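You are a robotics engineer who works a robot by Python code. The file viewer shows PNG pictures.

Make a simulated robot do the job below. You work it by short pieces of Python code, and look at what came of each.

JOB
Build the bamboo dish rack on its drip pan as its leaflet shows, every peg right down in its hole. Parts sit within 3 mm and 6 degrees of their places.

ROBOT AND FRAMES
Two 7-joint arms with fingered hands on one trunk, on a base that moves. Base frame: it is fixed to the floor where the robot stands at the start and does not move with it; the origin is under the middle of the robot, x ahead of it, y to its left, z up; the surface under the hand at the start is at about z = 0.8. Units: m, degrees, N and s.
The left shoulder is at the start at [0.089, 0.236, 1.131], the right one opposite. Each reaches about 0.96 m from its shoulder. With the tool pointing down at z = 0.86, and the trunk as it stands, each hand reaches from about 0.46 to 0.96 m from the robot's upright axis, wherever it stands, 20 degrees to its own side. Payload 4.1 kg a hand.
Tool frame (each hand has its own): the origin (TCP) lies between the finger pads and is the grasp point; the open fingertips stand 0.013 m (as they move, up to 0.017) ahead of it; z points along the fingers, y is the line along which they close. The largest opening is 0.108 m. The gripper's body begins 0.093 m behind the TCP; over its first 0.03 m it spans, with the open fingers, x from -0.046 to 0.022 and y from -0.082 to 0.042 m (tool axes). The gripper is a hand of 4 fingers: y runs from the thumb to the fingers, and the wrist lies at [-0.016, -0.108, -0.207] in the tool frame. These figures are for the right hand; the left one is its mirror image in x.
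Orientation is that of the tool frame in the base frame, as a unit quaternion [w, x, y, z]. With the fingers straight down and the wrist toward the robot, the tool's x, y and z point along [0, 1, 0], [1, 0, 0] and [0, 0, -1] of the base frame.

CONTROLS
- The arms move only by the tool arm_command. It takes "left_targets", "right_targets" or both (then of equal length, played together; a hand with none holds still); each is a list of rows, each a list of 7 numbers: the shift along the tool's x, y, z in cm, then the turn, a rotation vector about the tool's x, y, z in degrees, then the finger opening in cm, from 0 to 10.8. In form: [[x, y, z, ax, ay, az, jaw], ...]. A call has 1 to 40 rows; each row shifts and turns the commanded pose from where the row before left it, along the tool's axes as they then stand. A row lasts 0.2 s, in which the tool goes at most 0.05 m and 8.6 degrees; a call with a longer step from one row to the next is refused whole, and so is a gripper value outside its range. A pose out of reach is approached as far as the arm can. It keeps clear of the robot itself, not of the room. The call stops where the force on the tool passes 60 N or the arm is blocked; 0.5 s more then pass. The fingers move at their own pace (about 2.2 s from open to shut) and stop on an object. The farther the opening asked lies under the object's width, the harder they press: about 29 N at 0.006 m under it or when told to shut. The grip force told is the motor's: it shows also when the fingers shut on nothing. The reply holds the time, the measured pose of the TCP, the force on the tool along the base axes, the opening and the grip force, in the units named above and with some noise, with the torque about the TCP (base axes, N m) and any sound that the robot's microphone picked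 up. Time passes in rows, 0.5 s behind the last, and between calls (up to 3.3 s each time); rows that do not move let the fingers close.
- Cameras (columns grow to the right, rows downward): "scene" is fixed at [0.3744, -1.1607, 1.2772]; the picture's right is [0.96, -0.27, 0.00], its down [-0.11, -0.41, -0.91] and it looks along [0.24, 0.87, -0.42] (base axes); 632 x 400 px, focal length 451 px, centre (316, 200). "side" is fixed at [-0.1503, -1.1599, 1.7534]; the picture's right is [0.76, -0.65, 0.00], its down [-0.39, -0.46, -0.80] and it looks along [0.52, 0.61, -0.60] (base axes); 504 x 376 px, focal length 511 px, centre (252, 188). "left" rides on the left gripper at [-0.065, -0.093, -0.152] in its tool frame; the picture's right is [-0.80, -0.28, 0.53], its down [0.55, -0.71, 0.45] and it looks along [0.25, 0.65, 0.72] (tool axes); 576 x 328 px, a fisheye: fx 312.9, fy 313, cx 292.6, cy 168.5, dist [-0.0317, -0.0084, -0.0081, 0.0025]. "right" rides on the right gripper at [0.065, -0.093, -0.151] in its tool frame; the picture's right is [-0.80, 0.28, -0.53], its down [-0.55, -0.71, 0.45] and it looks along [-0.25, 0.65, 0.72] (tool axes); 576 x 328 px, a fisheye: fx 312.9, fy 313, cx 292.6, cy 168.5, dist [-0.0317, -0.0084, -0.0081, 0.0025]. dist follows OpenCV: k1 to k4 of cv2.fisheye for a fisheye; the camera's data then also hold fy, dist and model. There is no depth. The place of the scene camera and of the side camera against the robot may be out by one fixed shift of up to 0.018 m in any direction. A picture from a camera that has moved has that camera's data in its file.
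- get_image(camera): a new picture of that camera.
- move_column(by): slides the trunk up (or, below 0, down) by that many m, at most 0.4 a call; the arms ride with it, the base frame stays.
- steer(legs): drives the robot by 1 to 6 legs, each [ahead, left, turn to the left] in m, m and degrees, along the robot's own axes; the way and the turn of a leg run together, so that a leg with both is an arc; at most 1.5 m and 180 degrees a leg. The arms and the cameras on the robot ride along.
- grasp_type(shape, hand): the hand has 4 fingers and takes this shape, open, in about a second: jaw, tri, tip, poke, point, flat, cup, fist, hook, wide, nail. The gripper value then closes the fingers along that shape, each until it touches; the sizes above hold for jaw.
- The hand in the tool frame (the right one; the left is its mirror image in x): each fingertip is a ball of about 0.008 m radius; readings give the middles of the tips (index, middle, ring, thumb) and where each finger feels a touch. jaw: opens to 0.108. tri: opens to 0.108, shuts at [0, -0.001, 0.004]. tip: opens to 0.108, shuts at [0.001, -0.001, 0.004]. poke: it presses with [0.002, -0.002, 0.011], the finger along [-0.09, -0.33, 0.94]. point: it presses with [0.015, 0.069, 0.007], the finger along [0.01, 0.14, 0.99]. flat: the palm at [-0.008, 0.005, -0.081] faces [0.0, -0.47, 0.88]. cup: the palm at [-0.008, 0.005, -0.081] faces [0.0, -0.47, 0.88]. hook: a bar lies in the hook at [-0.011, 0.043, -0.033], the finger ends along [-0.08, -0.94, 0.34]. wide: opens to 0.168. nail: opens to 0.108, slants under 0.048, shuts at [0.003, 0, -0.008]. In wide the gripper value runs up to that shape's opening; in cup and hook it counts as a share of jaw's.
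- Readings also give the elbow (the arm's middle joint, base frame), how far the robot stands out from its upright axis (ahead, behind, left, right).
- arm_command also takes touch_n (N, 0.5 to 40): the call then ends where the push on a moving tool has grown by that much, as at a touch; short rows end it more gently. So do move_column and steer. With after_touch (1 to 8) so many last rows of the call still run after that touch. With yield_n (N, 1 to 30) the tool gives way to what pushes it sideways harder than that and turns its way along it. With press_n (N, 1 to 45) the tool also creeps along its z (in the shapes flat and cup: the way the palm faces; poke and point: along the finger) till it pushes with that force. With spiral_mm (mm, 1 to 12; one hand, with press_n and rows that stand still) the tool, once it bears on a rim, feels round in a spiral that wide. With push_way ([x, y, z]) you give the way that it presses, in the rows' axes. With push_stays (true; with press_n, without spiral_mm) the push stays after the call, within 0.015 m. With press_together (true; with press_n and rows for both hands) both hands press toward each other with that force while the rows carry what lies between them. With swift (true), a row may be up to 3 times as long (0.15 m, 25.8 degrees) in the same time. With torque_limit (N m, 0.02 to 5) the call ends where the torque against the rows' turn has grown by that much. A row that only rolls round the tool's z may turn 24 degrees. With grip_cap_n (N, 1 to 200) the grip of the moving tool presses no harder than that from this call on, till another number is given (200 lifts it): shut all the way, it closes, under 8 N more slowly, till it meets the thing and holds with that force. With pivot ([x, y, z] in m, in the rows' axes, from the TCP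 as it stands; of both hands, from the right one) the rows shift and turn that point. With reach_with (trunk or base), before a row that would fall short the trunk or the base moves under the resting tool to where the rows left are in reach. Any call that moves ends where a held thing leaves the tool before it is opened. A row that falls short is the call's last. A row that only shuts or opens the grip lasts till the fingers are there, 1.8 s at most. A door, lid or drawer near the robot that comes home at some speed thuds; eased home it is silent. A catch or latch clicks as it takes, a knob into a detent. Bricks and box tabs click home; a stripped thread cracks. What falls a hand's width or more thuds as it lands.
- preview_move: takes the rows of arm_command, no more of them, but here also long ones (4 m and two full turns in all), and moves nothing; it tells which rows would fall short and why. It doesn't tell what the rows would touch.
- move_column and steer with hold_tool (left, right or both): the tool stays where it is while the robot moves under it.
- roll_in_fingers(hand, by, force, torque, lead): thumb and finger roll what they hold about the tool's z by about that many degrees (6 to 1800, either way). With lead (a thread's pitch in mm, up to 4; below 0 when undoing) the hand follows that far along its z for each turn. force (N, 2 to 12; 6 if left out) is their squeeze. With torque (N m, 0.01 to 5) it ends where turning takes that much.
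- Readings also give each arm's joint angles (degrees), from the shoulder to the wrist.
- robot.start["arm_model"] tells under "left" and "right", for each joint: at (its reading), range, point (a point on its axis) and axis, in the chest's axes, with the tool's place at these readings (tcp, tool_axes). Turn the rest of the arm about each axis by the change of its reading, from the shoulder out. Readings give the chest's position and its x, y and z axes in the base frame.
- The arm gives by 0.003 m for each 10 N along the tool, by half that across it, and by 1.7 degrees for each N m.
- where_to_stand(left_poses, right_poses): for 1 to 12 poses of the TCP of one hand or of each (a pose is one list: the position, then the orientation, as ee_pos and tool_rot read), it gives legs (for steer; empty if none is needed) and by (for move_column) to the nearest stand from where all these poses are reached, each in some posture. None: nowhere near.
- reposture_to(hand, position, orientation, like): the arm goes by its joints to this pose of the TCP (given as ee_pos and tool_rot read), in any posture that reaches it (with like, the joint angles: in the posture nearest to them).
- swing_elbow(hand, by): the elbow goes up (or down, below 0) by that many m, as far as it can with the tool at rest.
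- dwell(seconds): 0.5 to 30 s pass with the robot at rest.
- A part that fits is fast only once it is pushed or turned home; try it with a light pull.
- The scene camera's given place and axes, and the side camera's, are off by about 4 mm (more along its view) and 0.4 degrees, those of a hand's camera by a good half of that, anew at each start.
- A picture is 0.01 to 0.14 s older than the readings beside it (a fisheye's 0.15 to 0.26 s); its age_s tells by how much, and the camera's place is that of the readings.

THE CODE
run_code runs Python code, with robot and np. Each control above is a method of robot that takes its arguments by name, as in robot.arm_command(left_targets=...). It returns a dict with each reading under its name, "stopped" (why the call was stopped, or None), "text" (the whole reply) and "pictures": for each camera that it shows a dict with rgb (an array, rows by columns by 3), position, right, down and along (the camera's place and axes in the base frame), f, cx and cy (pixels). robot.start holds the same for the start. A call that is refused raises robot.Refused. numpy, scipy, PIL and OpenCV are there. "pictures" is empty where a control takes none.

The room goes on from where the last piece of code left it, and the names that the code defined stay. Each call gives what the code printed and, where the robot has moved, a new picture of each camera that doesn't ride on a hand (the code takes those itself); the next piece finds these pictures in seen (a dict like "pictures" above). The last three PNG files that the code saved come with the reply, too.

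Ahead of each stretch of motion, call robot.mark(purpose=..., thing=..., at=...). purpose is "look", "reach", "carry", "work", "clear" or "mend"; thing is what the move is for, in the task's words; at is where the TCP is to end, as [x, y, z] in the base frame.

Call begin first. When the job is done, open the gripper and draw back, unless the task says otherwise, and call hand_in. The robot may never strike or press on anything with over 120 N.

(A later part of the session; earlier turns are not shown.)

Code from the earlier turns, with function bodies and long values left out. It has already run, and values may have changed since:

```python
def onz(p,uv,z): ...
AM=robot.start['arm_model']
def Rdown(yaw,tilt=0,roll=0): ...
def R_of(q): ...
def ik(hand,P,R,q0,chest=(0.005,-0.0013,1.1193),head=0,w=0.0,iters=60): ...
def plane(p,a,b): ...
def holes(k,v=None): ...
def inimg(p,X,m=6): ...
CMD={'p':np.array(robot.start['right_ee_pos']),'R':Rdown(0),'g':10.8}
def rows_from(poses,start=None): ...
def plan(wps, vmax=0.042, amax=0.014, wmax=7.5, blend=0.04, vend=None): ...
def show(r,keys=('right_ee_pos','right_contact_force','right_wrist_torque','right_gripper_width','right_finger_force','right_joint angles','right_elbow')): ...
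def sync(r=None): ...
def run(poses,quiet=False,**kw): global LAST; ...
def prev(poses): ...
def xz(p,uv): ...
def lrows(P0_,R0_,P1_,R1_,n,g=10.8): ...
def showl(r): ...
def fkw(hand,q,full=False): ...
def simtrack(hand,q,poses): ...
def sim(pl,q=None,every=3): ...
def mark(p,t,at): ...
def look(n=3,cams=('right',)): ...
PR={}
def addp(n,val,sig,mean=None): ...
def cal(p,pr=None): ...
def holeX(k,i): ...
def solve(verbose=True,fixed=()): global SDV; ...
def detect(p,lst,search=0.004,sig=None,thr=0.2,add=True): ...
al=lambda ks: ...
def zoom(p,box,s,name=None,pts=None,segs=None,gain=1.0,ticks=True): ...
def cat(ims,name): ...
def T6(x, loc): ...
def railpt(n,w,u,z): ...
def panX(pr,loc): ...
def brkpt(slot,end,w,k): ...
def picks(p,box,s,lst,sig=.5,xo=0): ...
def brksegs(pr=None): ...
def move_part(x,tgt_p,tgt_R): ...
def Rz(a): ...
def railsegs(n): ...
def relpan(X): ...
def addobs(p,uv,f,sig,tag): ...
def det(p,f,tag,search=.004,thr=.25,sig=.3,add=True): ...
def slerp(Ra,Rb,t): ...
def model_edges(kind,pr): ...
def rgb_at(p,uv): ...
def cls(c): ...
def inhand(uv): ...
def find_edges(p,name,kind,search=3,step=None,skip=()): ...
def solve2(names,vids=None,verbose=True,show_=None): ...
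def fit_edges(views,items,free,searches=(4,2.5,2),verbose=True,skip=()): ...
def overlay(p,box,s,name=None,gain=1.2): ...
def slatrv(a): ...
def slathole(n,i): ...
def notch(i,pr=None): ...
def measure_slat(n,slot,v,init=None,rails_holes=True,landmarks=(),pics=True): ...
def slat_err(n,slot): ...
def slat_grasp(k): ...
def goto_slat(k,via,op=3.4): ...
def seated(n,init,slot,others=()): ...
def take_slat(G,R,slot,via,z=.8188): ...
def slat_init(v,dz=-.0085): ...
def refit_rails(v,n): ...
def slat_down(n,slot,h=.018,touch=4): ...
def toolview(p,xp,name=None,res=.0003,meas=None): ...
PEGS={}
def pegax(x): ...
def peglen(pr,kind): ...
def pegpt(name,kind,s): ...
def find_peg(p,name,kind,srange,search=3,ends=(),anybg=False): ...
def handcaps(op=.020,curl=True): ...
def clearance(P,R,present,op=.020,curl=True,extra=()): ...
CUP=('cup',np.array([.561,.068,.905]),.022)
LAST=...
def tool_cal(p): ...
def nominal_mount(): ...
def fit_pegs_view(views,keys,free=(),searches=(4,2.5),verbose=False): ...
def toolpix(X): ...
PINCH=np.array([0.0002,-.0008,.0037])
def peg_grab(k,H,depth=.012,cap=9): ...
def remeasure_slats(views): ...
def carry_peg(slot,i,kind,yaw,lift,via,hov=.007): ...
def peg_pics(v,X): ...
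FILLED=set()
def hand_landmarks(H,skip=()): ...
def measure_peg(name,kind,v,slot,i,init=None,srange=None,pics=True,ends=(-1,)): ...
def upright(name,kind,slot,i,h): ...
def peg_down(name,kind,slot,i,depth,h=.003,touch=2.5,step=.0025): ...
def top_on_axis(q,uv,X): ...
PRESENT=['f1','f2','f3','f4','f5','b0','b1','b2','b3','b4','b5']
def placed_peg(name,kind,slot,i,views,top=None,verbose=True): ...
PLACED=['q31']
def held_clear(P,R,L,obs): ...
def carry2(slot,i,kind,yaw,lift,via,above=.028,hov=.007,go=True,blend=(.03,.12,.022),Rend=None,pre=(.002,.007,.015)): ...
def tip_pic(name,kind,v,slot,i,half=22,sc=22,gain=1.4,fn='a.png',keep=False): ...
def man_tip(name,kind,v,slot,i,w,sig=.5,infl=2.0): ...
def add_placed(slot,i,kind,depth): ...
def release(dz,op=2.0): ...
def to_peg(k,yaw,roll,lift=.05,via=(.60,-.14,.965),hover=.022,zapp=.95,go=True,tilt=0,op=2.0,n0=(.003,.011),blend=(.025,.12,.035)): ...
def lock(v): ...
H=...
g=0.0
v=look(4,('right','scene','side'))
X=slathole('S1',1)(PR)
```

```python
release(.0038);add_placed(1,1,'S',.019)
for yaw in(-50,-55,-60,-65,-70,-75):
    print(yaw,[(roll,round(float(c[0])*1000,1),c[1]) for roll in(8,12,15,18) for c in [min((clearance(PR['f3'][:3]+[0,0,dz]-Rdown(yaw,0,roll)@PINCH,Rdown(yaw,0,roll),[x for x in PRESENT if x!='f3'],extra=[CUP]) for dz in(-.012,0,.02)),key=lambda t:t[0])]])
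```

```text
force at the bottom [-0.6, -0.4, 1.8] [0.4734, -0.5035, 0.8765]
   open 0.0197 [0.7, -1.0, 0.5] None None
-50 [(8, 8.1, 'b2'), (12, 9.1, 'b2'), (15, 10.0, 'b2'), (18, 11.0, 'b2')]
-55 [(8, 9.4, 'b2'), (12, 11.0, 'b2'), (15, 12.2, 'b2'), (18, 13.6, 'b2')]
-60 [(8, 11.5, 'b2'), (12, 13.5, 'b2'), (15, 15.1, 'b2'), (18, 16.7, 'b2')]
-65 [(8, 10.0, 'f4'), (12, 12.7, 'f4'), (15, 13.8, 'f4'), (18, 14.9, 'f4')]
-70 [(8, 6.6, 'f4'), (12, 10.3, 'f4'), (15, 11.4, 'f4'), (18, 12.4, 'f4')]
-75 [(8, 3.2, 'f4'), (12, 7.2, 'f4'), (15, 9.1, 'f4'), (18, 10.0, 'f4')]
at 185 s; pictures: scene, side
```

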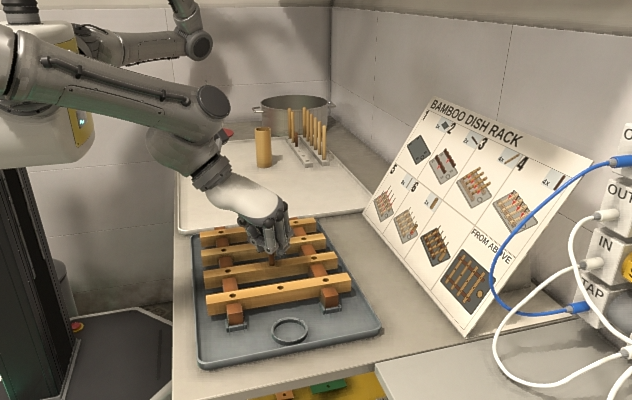

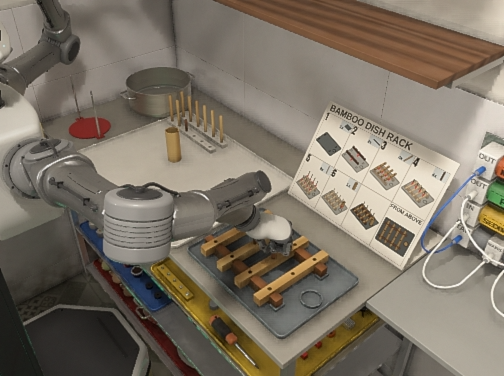

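```python
v=to_peg('f3',-62,12,via=(.60,-.14,.968),zapp=.955)
if isinstance(v,dict): H=lock(v)
```

```text
rows 23 min clearance on the way 20.3 q11 at grip (np.float64(0.014140114560730239), 'f4')
23 rows: every row is in reach
right fingertips at the last pose, as now bent (base frame): [[0.688, 0.166, 0.888], [0.66, 0.174, 0.943], [0.641, 0.17, 0.945], [0.67, 0.198, 0.889]]
t 190.9 stopped: None | ee_pos=[0.6776, 0.1817, 0.8922] contact_force=[-0.2, 0.3, 0.2] wrist_torque=[-0.01, -0.01, 0.0] gripper_width=0.0197 finger_force=0.1 joint angles=[105.3, -5.0, -94.5, 36.1, -101.7, 91.7, -52.9] elbow=[0.4203, -0.0394, 1.1745]
    ["right joints allow a turn about the tool's z of: [10.0, -110.0]", 'stops so far: 1, the hardest at 78 N']
    err mm [-0.9  0.4  0.6] deg [-0.01 -0.07 -0.07]
['f3', 'f4', 'b0', 'b1', 'b2', 'b3', 'b4', 'b5']
chi2 118.5 n 212
   v119 [-0.0007  0.001  -0.0009  0.0316  0.0347  0.0699] +- [0.0002 0.0003 0.0002 0.0664 0.0537 0.0486]
chi2 118.2 n 226
   v119 [-0.0007  0.001  -0.0009  0.0518  0.0549  0.0548] +- [0.0002 0.0002 0.0002 0.064  0.0529 0.0471]
tool by camera - measured mm [ 1.8 -1.1 -1.2] cmd [ 1.  -0.7 -0.6]
at 191 s; pictures: scene, side, a.png
```

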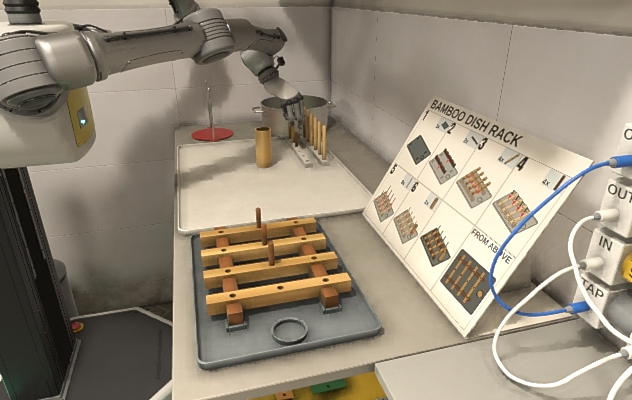

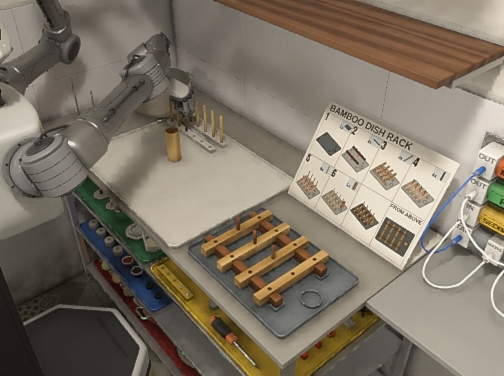

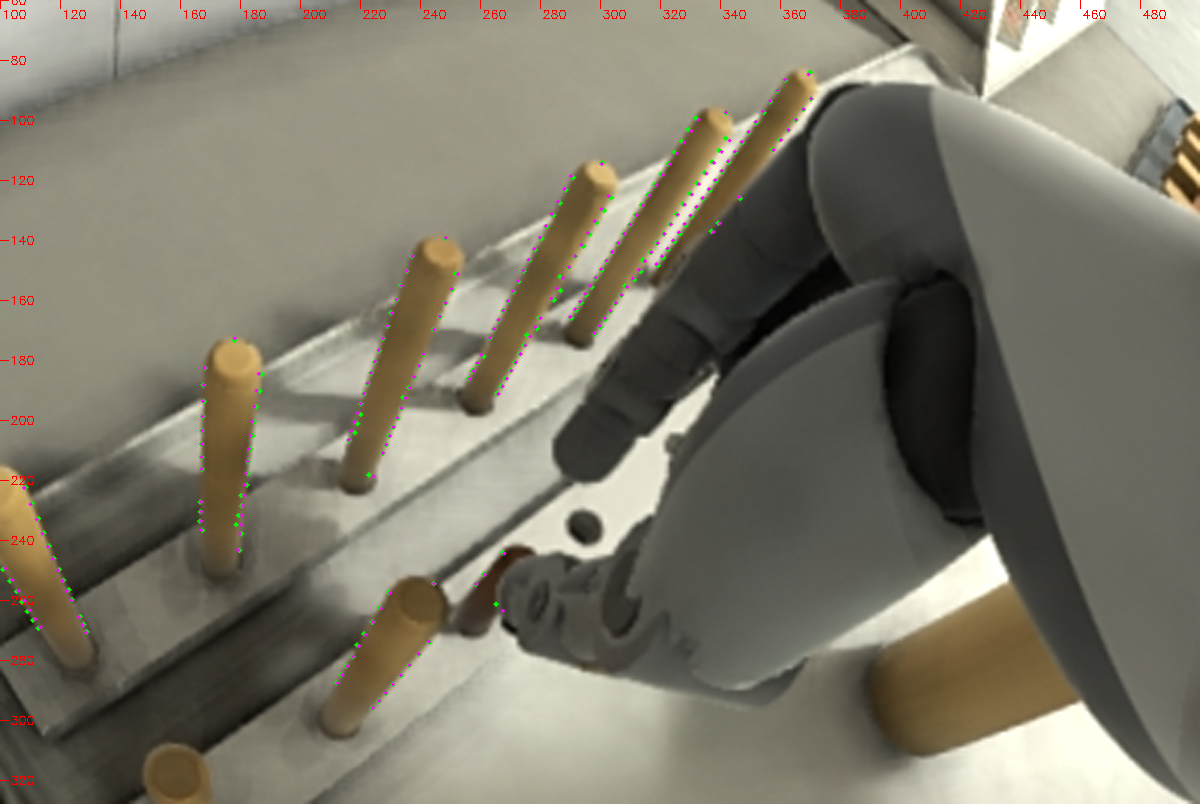

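```python
r=peg_grab('f3',H);g=0.0;PRESENT.remove('f3')
v=carry2(0,1,'S',-50,.078,[.61,-.20,.965],above=.048)
if isinstance(v,dict): measure_peg('p01a','S',v,0,1);tip_pic('p01a','S',v,0,1)
```

```text
move [ -0.7   0.8 -33.4]
t 193.5 stopped: None | ee_pos=[0.6784, 0.1804, 0.8597] contact_force=[0.5, 0.5, -0.5] wrist_torque=[0.01, 0.01, -0.03] gripper_width=0.0081 finger_force=8.9 joint angles=[100.2, -7.0, -90.9, 34.4, -108.9, 91.4, -52.2] elbow=[0.4211, -0.0356, 1.1465]
    ["right joints allow a turn about the tool's z of: [10.0, -110.0]", 'stops so far: 1, the hardest at 78 N']
    err mm [ 0.6 -1.8  1.4] deg [-0.04  0.04 -0.07]
[[0.0013, 0.0083, 0.0042], [-0.0091, -0.0036, -0.0529], [-0.027, -0.0088, -0.0616], [-0.0009, -0.012, 0.0031]] [[0.0028, 0.0027, 0.0032], None, None, [0.0025, -0.0056, 0.0029]]
rows 26 peg clearance 21.4 q11 hand 16.4 f4 hand at bottom (np.float64(0.04184335277483793), 'q11')
26 rows: every row is in reach
right fingertips at the last pose, as now bent (base frame): [[0.482, -0.578, 0.896], [0.456, -0.582, 0.95], [0.438, -0.592, 0.955], [0.466, -0.563, 0.897]]
t 199.4 stopped: stopped in row 28 (right hand): the held thing left the tool; the commanded pose is now the measured one | ee_pos=[0.4748, -0.5748, 0.8997] contact_force=[-1.3, -0.8, 0.3] wrist_torque=[0.01, -0.02, 0.0] gripper_width=0.0001 finger_force=6.0 joint angles=[89.0, 115.4, -106.8, 112.8, -116.4, 46.4, -95.1] elbow=[0.0653, -0.6055, 1.2458]
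    ["right joints allow a turn about the tool's z of: [360.0, -20.0]", 'stops so far: 1, the hardest at 78 N', 'stopped in row 28 (right hand): the held thing left the tool; the commanded pose is now the measured one']
    err mm [ 0.6 -2.8 -2.4] deg [ 0.28  0.01 -0.12]
[[0.0018, 0.0053, 0.0041], [-0.0091, -0.0035, -0.0513], [-0.0266, -0.0077, -0.0597], [0.0009, -0.0092, 0.0043]] None
chi2 0.2 n 6
   p01a [ 0.4761 -0.5733  0.9097  0.      0.    ] +- [0.0012 0.0012 0.003  5.     5.    ]
   landmarks 3 edges [] tip-hole mm [ 1.6 -2.6  6.7] lean [0. 0.] resid view [ 0.2  0.1 -0.5]
   tip centre in picture [503. 487.] hole [404. 624.]
at 200 s; pictures: scene, side, b.png, a.png
```

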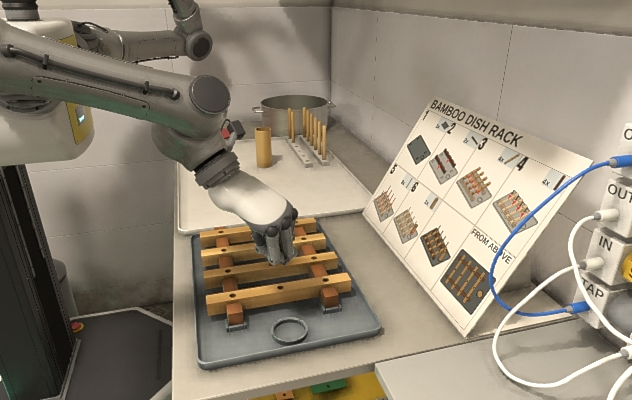

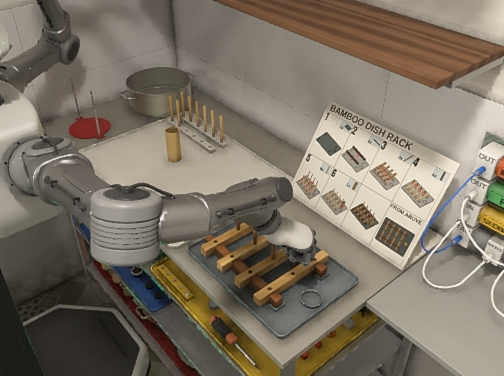

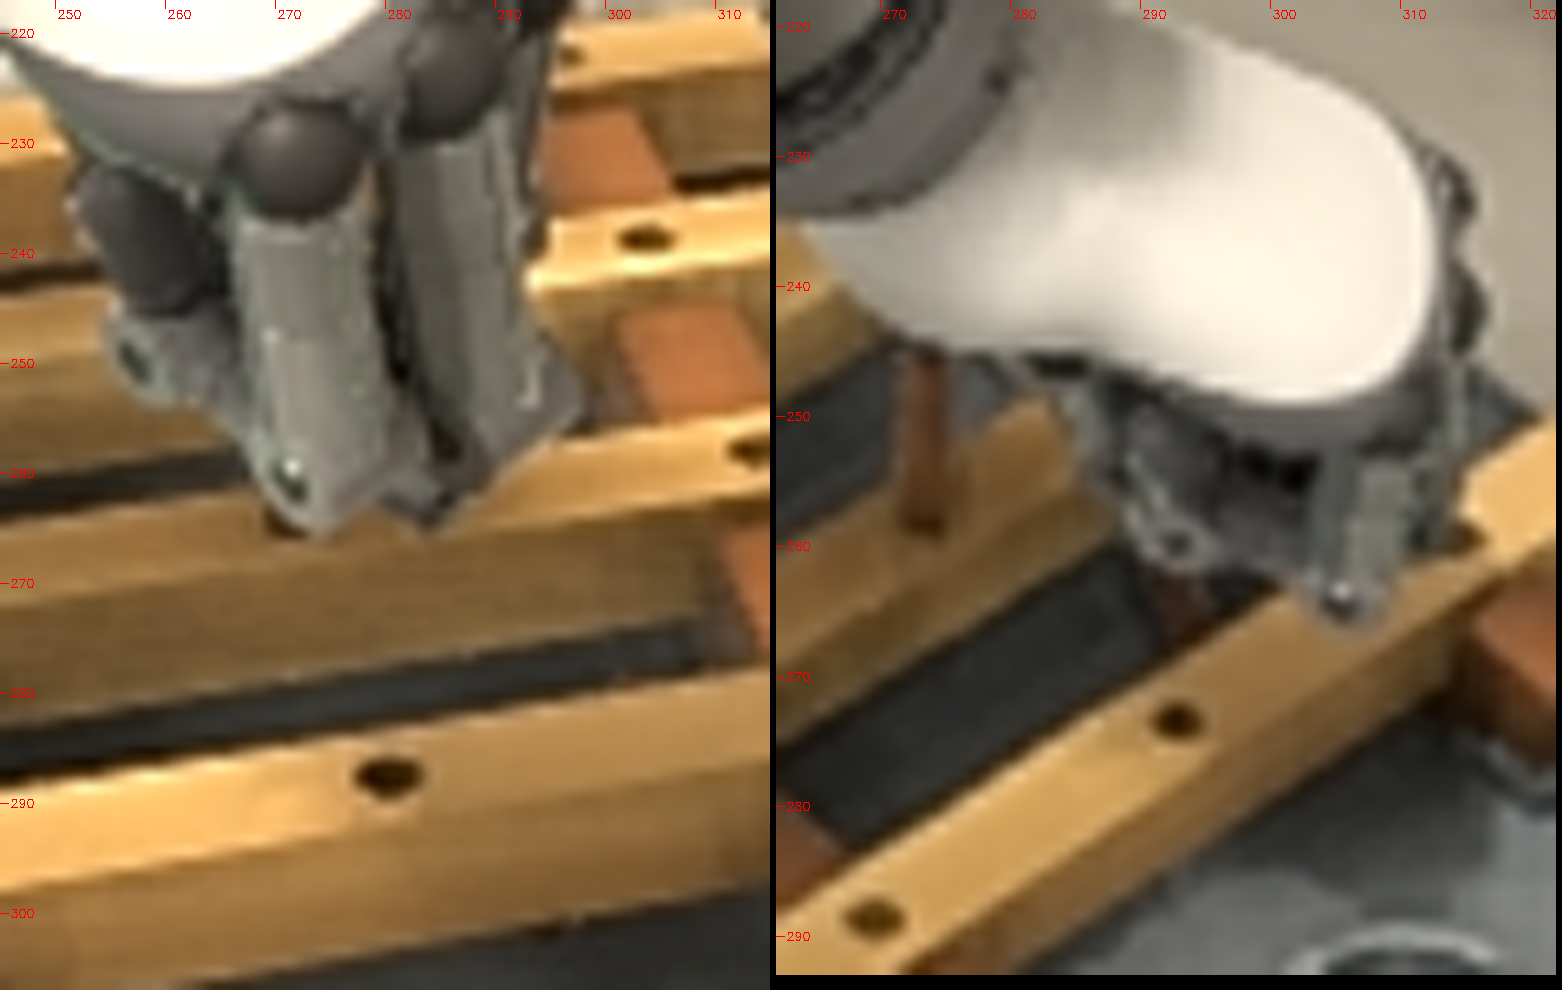

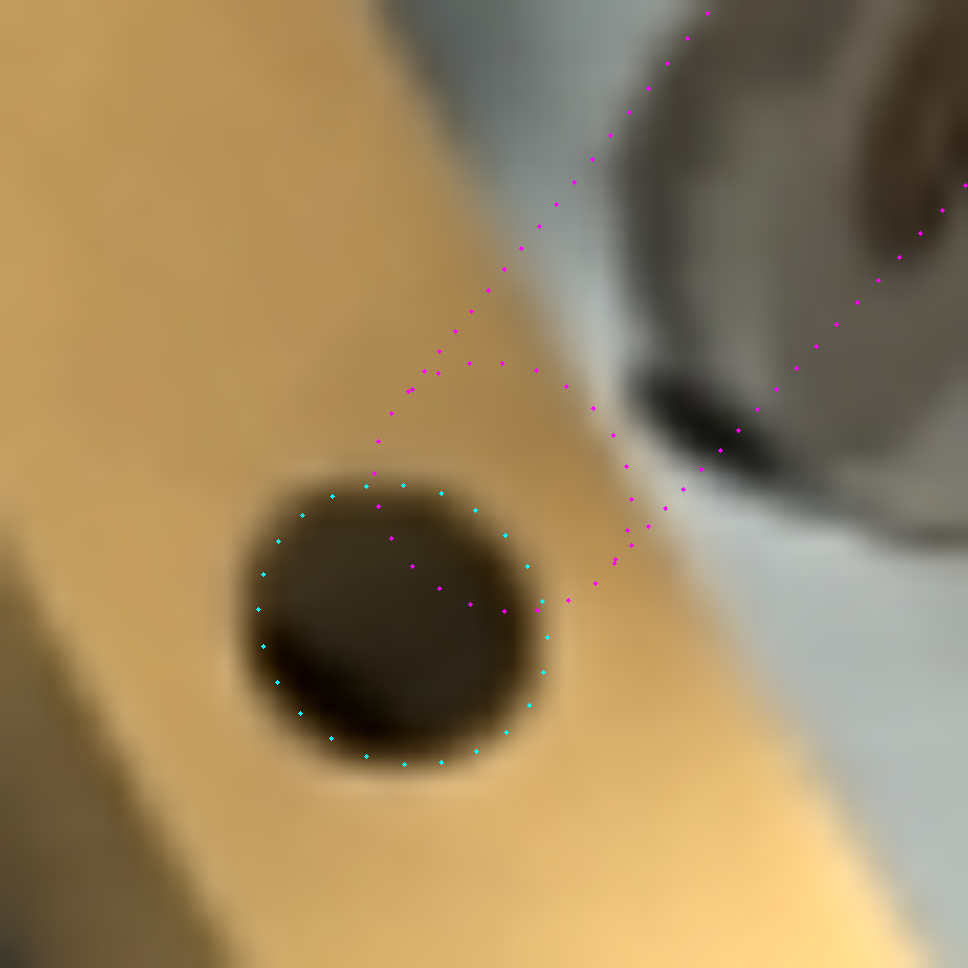

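```python
print(LAST['text'])
CMD['p']=np.array(LAST['right_ee_pos']);CMD['R']=R_of(LAST['right_tool_rot'])
v=look(6,('right','scene','side'))
overlay(v['right'],(0,0,576,328),2.5,'a.png',gain=1.3)
cat([overlay(v['scene'],(215,225,345,335),7),overlay(v['side'],(245,225,335,315),8.55)],'b.png')
```

```text
time: 199.4
left_ee_pos: [0.4705, 0.1399, 1.4807]
left_tool_rot: [0.631, 0.681, 0.368, -0.057]
left_contact_force: [-1.1, -0.5, 0.4]
left_mean force: [-0.99, 0.45, -0.19]
left_wrist_torque: [-0.01, 0.0, 0.02]
left_gripper_width: 0.1079
left_finger_force: 0.0
left_shape: jaw
left_fingertips: [[-0.0093, 0.0605, 0.004], [0.0097, 0.0619, 0.004], [0.0283, 0.062, 0.0005], [0.0066, -0.0618, 0.0013]]
left_joint angles: [68.9, 50.7, 5.9, 134.7, 57.3, -64.8, 79.8]
left_elbow: [0.3939, 0.4674, 1.1163]
right_ee_pos: [0.4748, -0.5748, 0.8997]
right_tool_rot: [-0.038, 0.935, 0.339, 0.099]
right_contact_force: [-1.3, -0.8, 0.3]
right_mean force: [0.26, -0.23, -0.8]
right_wrist_torque: [0.01, -0.02, 0.0]
right_gripper_width: 0.0001
right_finger_force: 6.0
right_shape: tip
right_fingertips: [[0.0018, 0.0053, 0.0041], [-0.0091, -0.0035, -0.0513], [-0.0266, -0.0077, -0.0597], [0.0009, -0.0092, 0.0043]]
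right_joint angles: [89.0, 115.4, -106.8, 112.8, -116.4, 46.4, -95.1]
right_elbow: [0.0653, -0.6055, 1.2458]
right joints allow a turn about the tool's z of: [360.0, -20.0]
trunk travel left (down, up): [-0.628, 0.312]
robot x, y, heading: [0.0015, -0.0024, 0.0]
stands out: [0.537, 0.289, 0.544, 0.675]
chest position: [0.0035, -0.0007, 1.1214]
chest axes: [[1.0, 0.0, -0.0029], [0.0001, 1.0, 0.001], [0.0029, -0.001, 1.0]]
stops so far: 1, the hardest at 78 N
stopped in row 28 (right hand): the held thing left the tool; the commanded pose is now the measured one
Traceback (most recent call last):
  File "code83", line 4, in <module>
    overlay(v['right'],(0,0,576,328),2.5,'a.png',gain=1.3)
    ~~~~~~~^^^^^^^^^^^^^^^^^^^^^^^^^^^^^^^^^^^^^^^^^^^^^^^
  File "code41", line 122, in overlay
    a=zoom(p,box,s,pts=pts,gain=gain);q=cal(p)
  File "code21", line 8, in zoom
    for u in range(-(-box[0]//st)*st,box[2],st): cv2.line(a,((u-box[0])*s,0),((u-box[0])*s,8),(255,0,0));cv2.putText(a,str(u),((u-box[0])*s+2,18),0,.4,(255,0,0))
                                                 ~~~~~~~~^^^^^^^^^^^^^^^^^^^^^^^^^^^^^^^^^^^^^^^^^^^^^^^
cv2.error: OpenCV(4.12.0) :-1: error: (-5:Bad argument) in function 'line'
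> Overload resolution failed:
>  - Can't parse 'pt1'. Sequence item with index 0 has a wrong type
>  - Can't parse 'pt1'. Sequence item with index 0 has a wrong type
at 200 s; pictures: none, as the robot has not moved
```

```python
overlay(v['right'],(0,0,576,328),3,'a.png',gain=1.5)
cat([overlay(v['scene'],(215,225,345,335),7),overlay(v['side'],(245,215,335,325),7,gain=1.5)],'b.png')
```

```text
at 200 s; pictures: a.png, b.png
```

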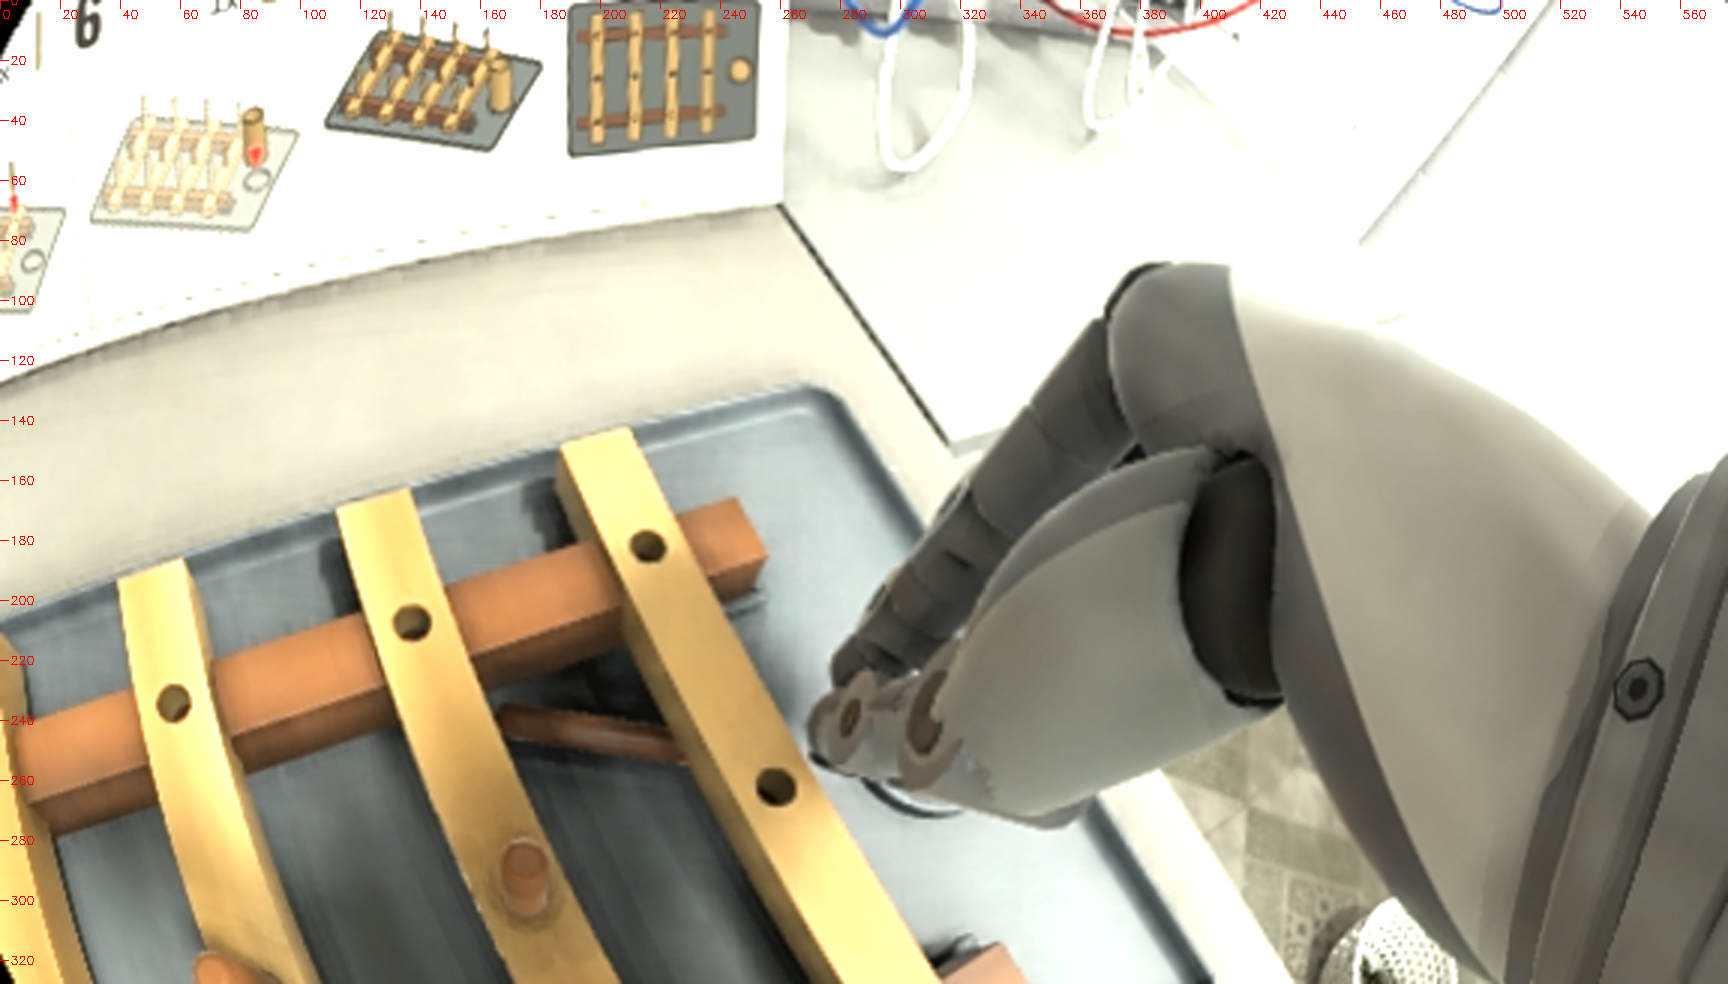

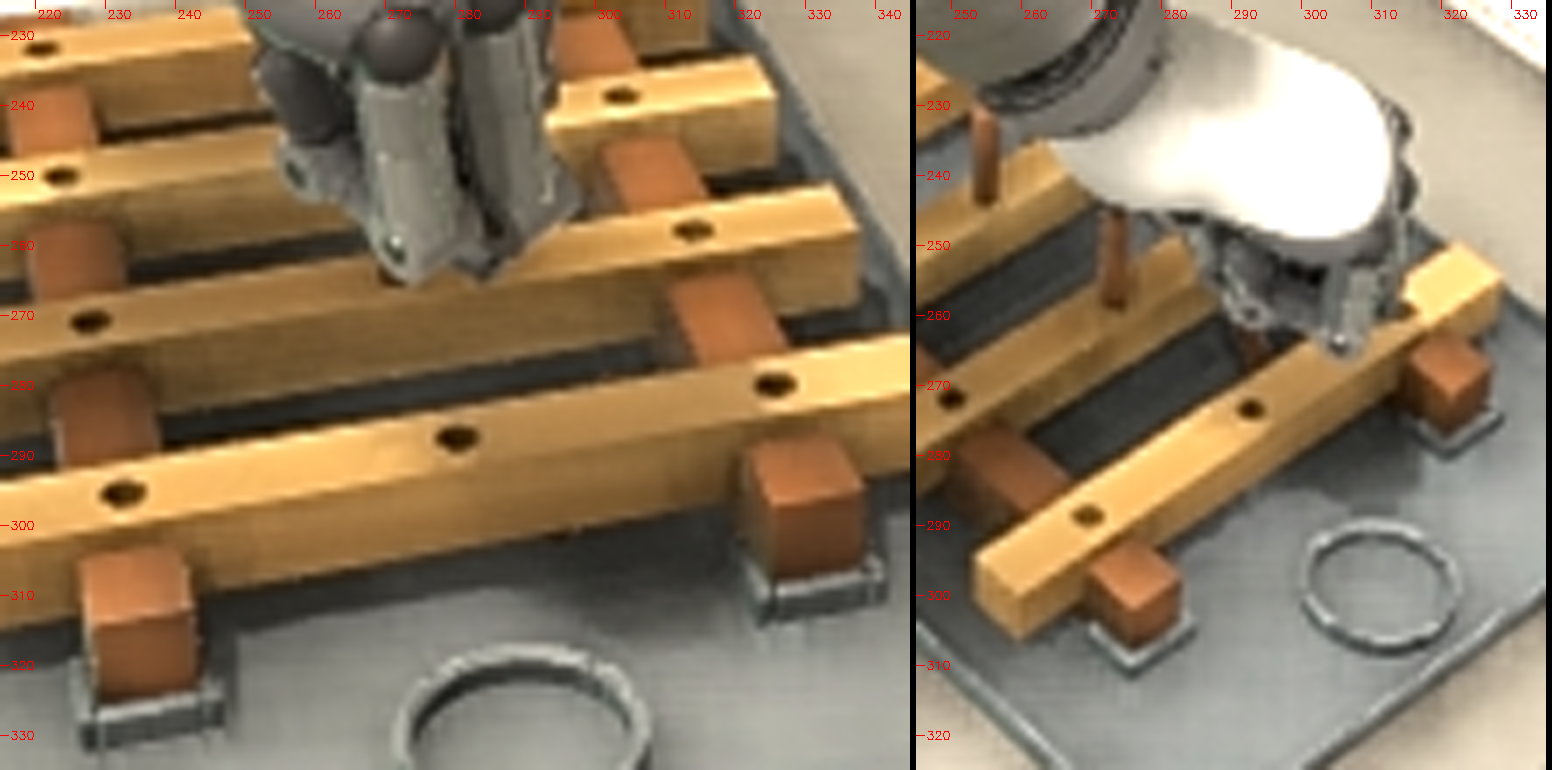

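```python
H=v['right'];n=hand_landmarks(H);solve2([],[H['id']],True)
overlay(H,(150,210,250,280),14,'a.png',gain=2.4)
q=cal(H)
for u in((168,240),(229,249)): print(onz(q,u,.8115))
print(onz(cal(v['side']),(293,265),.8115),onz(cal(v['scene']),(295,302),.8115))
```

```text
chi2 0.1 n 6
   v125 [ 0.0002  0.0001 -0.0005  0.0002  0.0013  0.0058] +- [0.0005 0.0004 0.0006 0.0748 0.0758 0.0732]
[ 0.5273 -0.5187  0.8115]
[ 0.5006 -0.5646  0.8115]
[ 0.5176 -0.5292  0.8115] [ 0.4972 -0.5722  0.8115]
at 200 s; pictures: a.png
```

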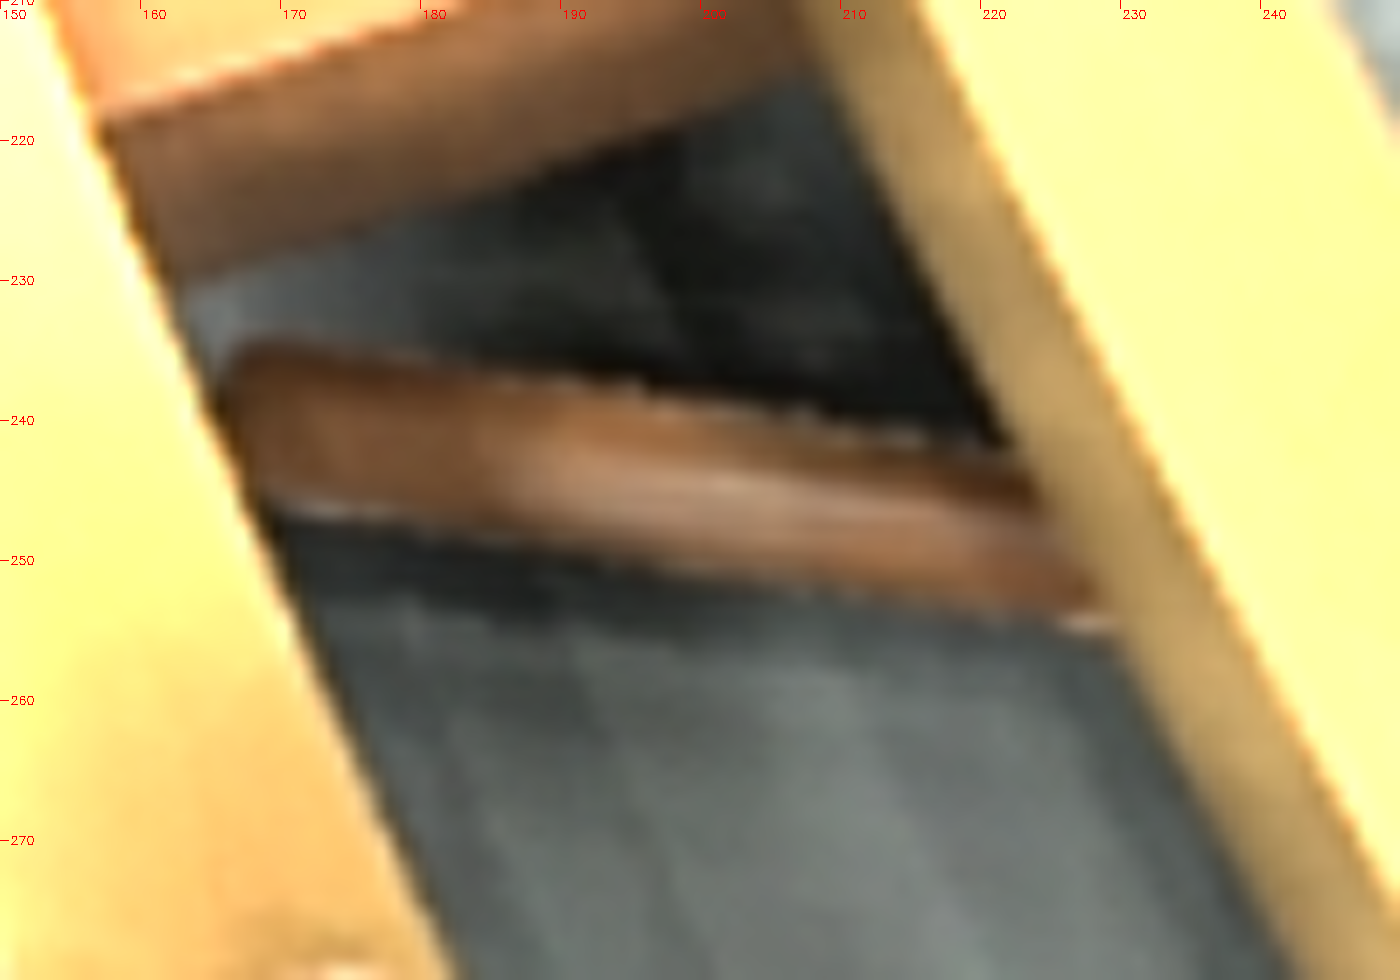

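```python
print(np.array(AM['right']['range']))
q0=np.array(LAST['right_joint angles']);ch=tuple(LAST['chest position'])
def best_ik(P,R,n=10):
    out=[]
    rs=np.random.RandomState(0)
    for j in range(n):
        q,e,m,el=ik('right',P,R,q0+(rs.randn(7)*15 if j else 0),chest=ch,iters=80)
        if e<.002: out.append((m,q,el))
    return max(out,key=lambda t:t[0]) if out else None
for nm,P,tl in(('pick',[.478,-.535,.806],0),('poke',[.52,-.546,.82],-20)):
  for yaw in(-40,-30,-20,-10,0):
    for roll in(0,-15):
        b=best_ik(P,Rdown(yaw,tl,roll),4)
        print(nm,yaw,roll,None if b is None else (round(b[0]),np.round(b[1]),np.round(b[2],2)))
for yaw in(-60,-45,-30,-15,0):
    b=best_ik([.4745,-.571,.88],Rdown(yaw,0,75),4)
    print('place',yaw,None if b is None else (round(b[0]),np.round(b[1]),np.round(b[2],2)))
```

```text
[[ -66.  170.]
 [ -23.  147.]
 [-147.  147.]
 [   2.  144.]
 [-164.  164.]
 [-115.  115.]
 [-172.  172.]]
pick -40 0 (30, array([  54.,  101.,  -78.,  114., -130.,   53.,  -91.]), array([ 0.15, -0.61,  1.21]))
pick -40 -15 (31, array([  66.,   94.,  -87.,  113., -131.,   71.,  -95.]), array([ 0.2, -0.6,  1.2]))
pick -30 0 (31, array([  52.,  103.,  -78.,  113., -129.,   44., -101.]), array([ 0.14, -0.61,  1.21]))
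pick -30 -15 (29, array([  60.,   97.,  -82.,  115., -133.,   64., -103.]), array([ 0.18, -0.6 ,  1.2 ]))
pick -20 0 (33, array([  52.,  105.,  -80.,  111., -124.,   34., -114.]), array([ 0.13, -0.61,  1.22]))
pick -20 -15 (28, array([  57.,   99.,  -79.,  116., -134.,   55., -111.]), array([ 0.16, -0.61,  1.2 ]))
pick -10 0 (36, array([  54.,  106.,  -85.,  108., -114.,   25., -132.]), array([ 0.12, -0.61,  1.22]))
pick -10 -15 (29, array([  54.,  102.,  -79.,  115., -134.,   46., -120.]), array([ 0.14, -0.61,  1.21]))
pick 0 0 (8, array([  52.,  106.,  -87.,  104.,  -92.,   16., -164.]), array([ 0.12, -0.61,  1.22]))
pick 0 -15 (30, array([  55.,  104.,  -81.,  114., -131.,   36., -131.]), array([ 0.13, -0.61,  1.22]))
poke -40 0 (6, array([  43.,   96.,  -66.,  121., -158.,   66.,  -74.]), array([ 0.16, -0.61,  1.18]))
poke -40 -15 (9, array([  67.,   91.,  -91.,  119., -155.,   77.,  -81.]), array([ 0.21, -0.59,  1.19]))
poke -30 0 (5, array([  18.,   98.,  -40.,  120., -159.,   55.,  -83.]), array([ 0.12, -0.62,  1.17]))
poke -30 -15 (5, array([  46.,   95.,  -69.,  121., -159.,   68.,  -91.]), array([ 0.17, -0.61,  1.17]))
poke -20 0 (11, array([ -11.,   90.,   -5.,  115., -153.,   43., -105.]), array([ 0.07, -0.62,  1.12]))
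poke -20 -15 (3, array([  19.,   96.,  -40.,  121., -161.,   57., -101.]), array([ 0.13, -0.62,  1.16]))
poke -10 0 (25, array([ -19.,   85.,    4.,  109., -139.,   30., -129.]), array([ 0.05, -0.62,  1.09]))
poke -10 -15 (9, array([ -10.,   88.,   -5.,  116., -155.,   45., -124.]), array([ 0.07, -0.62,  1.1 ]))
poke 0 0 (33, array([ -15.,   97.,  -10.,  104., -131.,   11., -132.]), array([ 0.07, -0.62,  1.16]))
poke 0 -15 (18, array([ -17.,   88.,    1.,  112., -146.,   30., -138.]), array([ 0.06, -0.62,  1.1 ]))
place -60 None
place -45 (40, array([ 25., 107., -85.,  94., -99., -50., -81.]), array([ 0.1 , -0.61,  1.21]))
place -30 None
place -15 None
place 0 None
at 200 s; pictures: none, as the robot has not moved
```

```python
def prevw(wps):
    pl=[];a=(CMD['p'],CMD['R'])
    for P,R in wps:
        for t in(.25,.5,.75,1): pl.append((a[0]+(np.array(P)-a[0])*t,slerp(a[1],R,t),0.0))
        a=(np.array(P),R)
    o=prev(pl);return pl
for yp in(-45,-30,-20):
    print('place yaw',yp)
    pl=prevw([([.52,-.546,.90],Rdown(-35,-15,-10)),([.527,-.546,.82],Rdown(-35,-15,-10)),([.485,-.543,.82],Rdown(-35,-15,-10)),([.478,-.535,.90],Rdown(-20,0,-15)),([.478,-.535,.806],Rdown(-20,0,-15)),([.478,-.53,.85],Rdown(-25,0,20)),([.49,-.55,.92],Rdown(-35,0,45)),([.4745,-.571,.89],Rdown(yp,0,75)),([.4745,-.571,.86],Rdown(yp,0,75))])
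    sim(pl,every=4)
```

```text
place yaw -45
36 rows: every row is in reach
right fingertips at the last pose, as now bent (base frame): [[0.48, -0.568, 0.861], [0.434, -0.603, 0.865], [0.422, -0.609, 0.85], [0.471, -0.56, 0.861]]
    [ 0.52  -0.546  0.9  ] [  90.  102. -105.  120. -141.   64.  -93.] [ 0.158 -0.596  1.246]
    [ 0.527 -0.546  0.82 ] [  82.   93. -108.  117. -151.   63.  -80.] [ 0.209 -0.59   1.221]
    [ 0.485 -0.543  0.82 ] [  81.   98. -109.  124. -154.   65.  -78.] [ 0.18  -0.597  1.225]
    [ 0.478 -0.535  0.9  ] [  93.  107. -107.  117. -122.   58. -122.] [ 0.124 -0.6    1.25 ]
    [ 0.478 -0.535  0.806] [  84.   98. -111.  116. -136.   52. -106.] [ 0.178 -0.596  1.231]
    [ 0.478 -0.53   0.85 ] [  81.  112. -117.  106.  -87.   12. -139.] [ 0.083 -0.604  1.24 ]
    [ 0.49 -0.55  0.92] [ 118.  126. -155.  109.  -13.    6. -205.] [ 0.001 -0.602  1.186]
    [ 0.474 -0.571  0.89 ] [ 144.  157. -168.  101.   -8.   16. -215.] [-0.063 -0.541  0.991]
    [ 0.474 -0.571  0.86 ] [ 147.  160. -171.   97.   -8.   18. -218.] [-0.058 -0.532  0.971]
place yaw -30
36 rows: every row is in reach
right fingertips at the last pose, as now bent (base frame): [[0.48, -0.566, 0.861], [0.444, -0.612, 0.865], [0.434, -0.621, 0.85], [0.469, -0.561, 0.861]]
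    [ 0.52  -0.546  0.9  ] [  90.  102. -105.  120. -141.   64.  -93.] [ 0.158 -0.596  1.246]
    [ 0.527 -0.546  0.82 ] [  82.   93. -108.  117. -151.   63.  -80.] [ 0.209 -0.59   1.221]
    [ 0.485 -0.543  0.82 ] [  81.   98. -109.  124. -154.   65.  -78.] [ 0.18  -0.597  1.225]
    [ 0.478 -0.535  0.9  ] [  93.  107. -107.  117. -122.   58. -122.] [ 0.124 -0.6    1.25 ]
    [ 0.478 -0.535  0.806] [  84.   98. -111.  116. -136.   52. -106.] [ 0.178 -0.596  1.231]
    [ 0.478 -0.53   0.85 ] [  81.  112. -117.  106.  -87.   12. -139.] [ 0.083 -0.604  1.24 ]
    [ 0.49 -0.55  0.92] [ 118.  126. -155.  109.  -13.    6. -205.] [ 0.001 -0.602  1.186]
    [ 0.474 -0.571  0.89 ] [ 149.  148. -176.   89.   -2.   36. -218.] [-0.02  -0.574  1.029]
    [ 0.474 -0.571  0.86 ] [ 152.  150. -180.   85.   -2.   38. -221.] [-0.014 -0.568  1.01 ]
place yaw -20
36 rows: every row is in reach
right fingertips at the last pose, as now bent (base frame): [[0.48, -0.565, 0.861], [0.452, -0.616, 0.865], [0.444, -0.627, 0.85], [0.468, -0.563, 0.861]]
    [ 0.52  -0.546  0.9  ] [  90.  102. -105.  120. -141.   64.  -93.] [ 0.158 -0.596  1.246]
    [ 0.527 -0.546  0.82 ] [  82.   93. -108.  117. -151.   63.  -80.] [ 0.209 -0.59   1.221]
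    [ 0.485 -0.543  0.82 ] [  81.   98. -109.  124. -154.   65.  -78.] [ 0.18  -0.597  1.225]
    [ 0.478 -0.535  0.9  ] [  93.  107. -107.  117. -122.   58. -122.] [ 0.124 -0.6    1.25 ]
    [ 0.478 -0.535  0.806] [  84.   98. -111.  116. -136.   52. -106.] [ 0.178 -0.596  1.231]
    [ 0.478 -0.53   0.85 ] [  81.  112. -117.  106.  -87.   12. -139.] [ 0.083 -0.604  1.24 ]
    [ 0.49 -0.55  0.92] [ 118.  126. -155.  109.  -13.    6. -205.] [ 0.001 -0.602  1.186]
    [ 0.474 -0.571  0.89 ] [ 156.  142. -186.   79.    1.   50. -220.] [ 0.018 -0.589  1.048]
    [ 0.474 -0.571  0.86 ] [ 160.  145. -190.   75.   -0.   51. -222.] [ 0.026 -0.583  1.028]
at 200 s; pictures: scene, side
```

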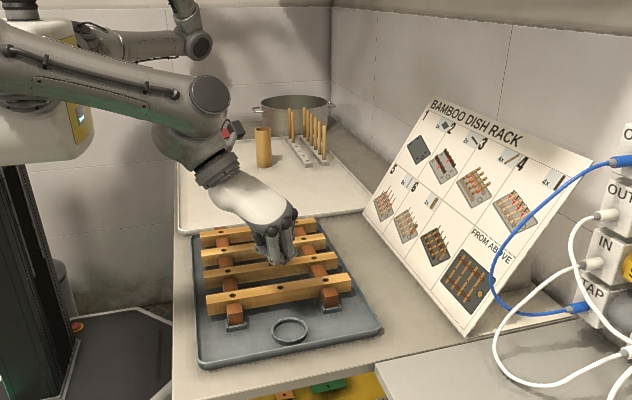

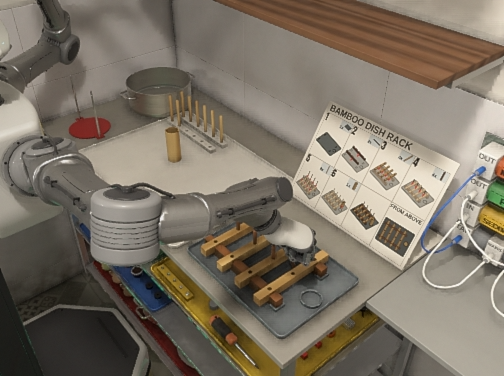

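```python
Rk=Rdown(-4,-18,-5);POKE=np.array([.003,.001,.003])
tipc=np.array([.5266,-.546,.905]);Pk=tipc-Rk@POKE
pl=plan([([.50,-.56,.925],slerp(CMD['R'],Rk,.5),0.0),(Pk,Rk,0.0)],blend=.06)
o=prev(pl);sim(pl)
if 'every row is in reach' in o['text']:
    mark('mend','dropped short peg',Pk);r=run(pl)
    r=robot.grasp_type(shape='poke',hand='right');LAST=r;print(r['right_fingertips'],r['right_gripper_width'],r['right_ee_pos'])
    v=look(6,('right','scene','side'))
    overlay(v['right'],(0,0,576,328),3,'a.png',gain=1.5)
    cat([overlay(v['scene'],(225,185,345,315),7),overlay(v['side'],(235,185,345,315),7,gain=1.3)],'b.png')
```

```text
10 rows: every row is in reach
right fingertips at the last pose, as now bent (base frame): [[0.529, -0.545, 0.906], [0.504, -0.55, 0.957], [0.496, -0.567, 0.966], [0.518, -0.546, 0.903]]
    [ 0.486 -0.568  0.911] [  89.  115. -106.  113. -120.   42. -103.] [ 0.068 -0.601  1.247]
    [ 0.507 -0.557  0.92 ] [  89.  115. -106.  114. -125.   32. -116.] [ 0.068 -0.601  1.247]
    [ 0.523 -0.549  0.909] [  87.  113. -107.  112. -131.   21. -125.] [ 0.08  -0.602  1.246]
    [ 0.525 -0.549  0.908] [  87.  113. -108.  112. -131.   19. -126.] [ 0.081 -0.602  1.246]
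t 202.9 stopped: None | ee_pos=[0.5244, -0.5473, 0.9075] contact_force=[0.2, -1.3, -0.1] wrist_torque=[-0.02, 0.0, -0.05] gripper_width=0.0001 finger_force=8.6 joint angles=[83.9, 113.7, -104.3, 113.6, -132.2, 20.6, -124.3] elbow=[0.0786, -0.6025, 1.244]
    ["right joints allow a turn about the tool's z of: [330.0, 0.0]", 'stops so far: 1, the hardest at 78 N']
    err mm [-0.1  1.3 -0.3] deg [ 0.1   0.04 -0.31]
[[0.0015, 0.0037, 0.0041], [-0.0101, -0.0044, -0.0483], [-0.0272, -0.0082, -0.0523], [0.006, -0.0008, -0.0422]] 0.0001 [0.5242, -0.5473, 0.9076]
at 205 s; pictures: scene, side, a.png, b.png
```

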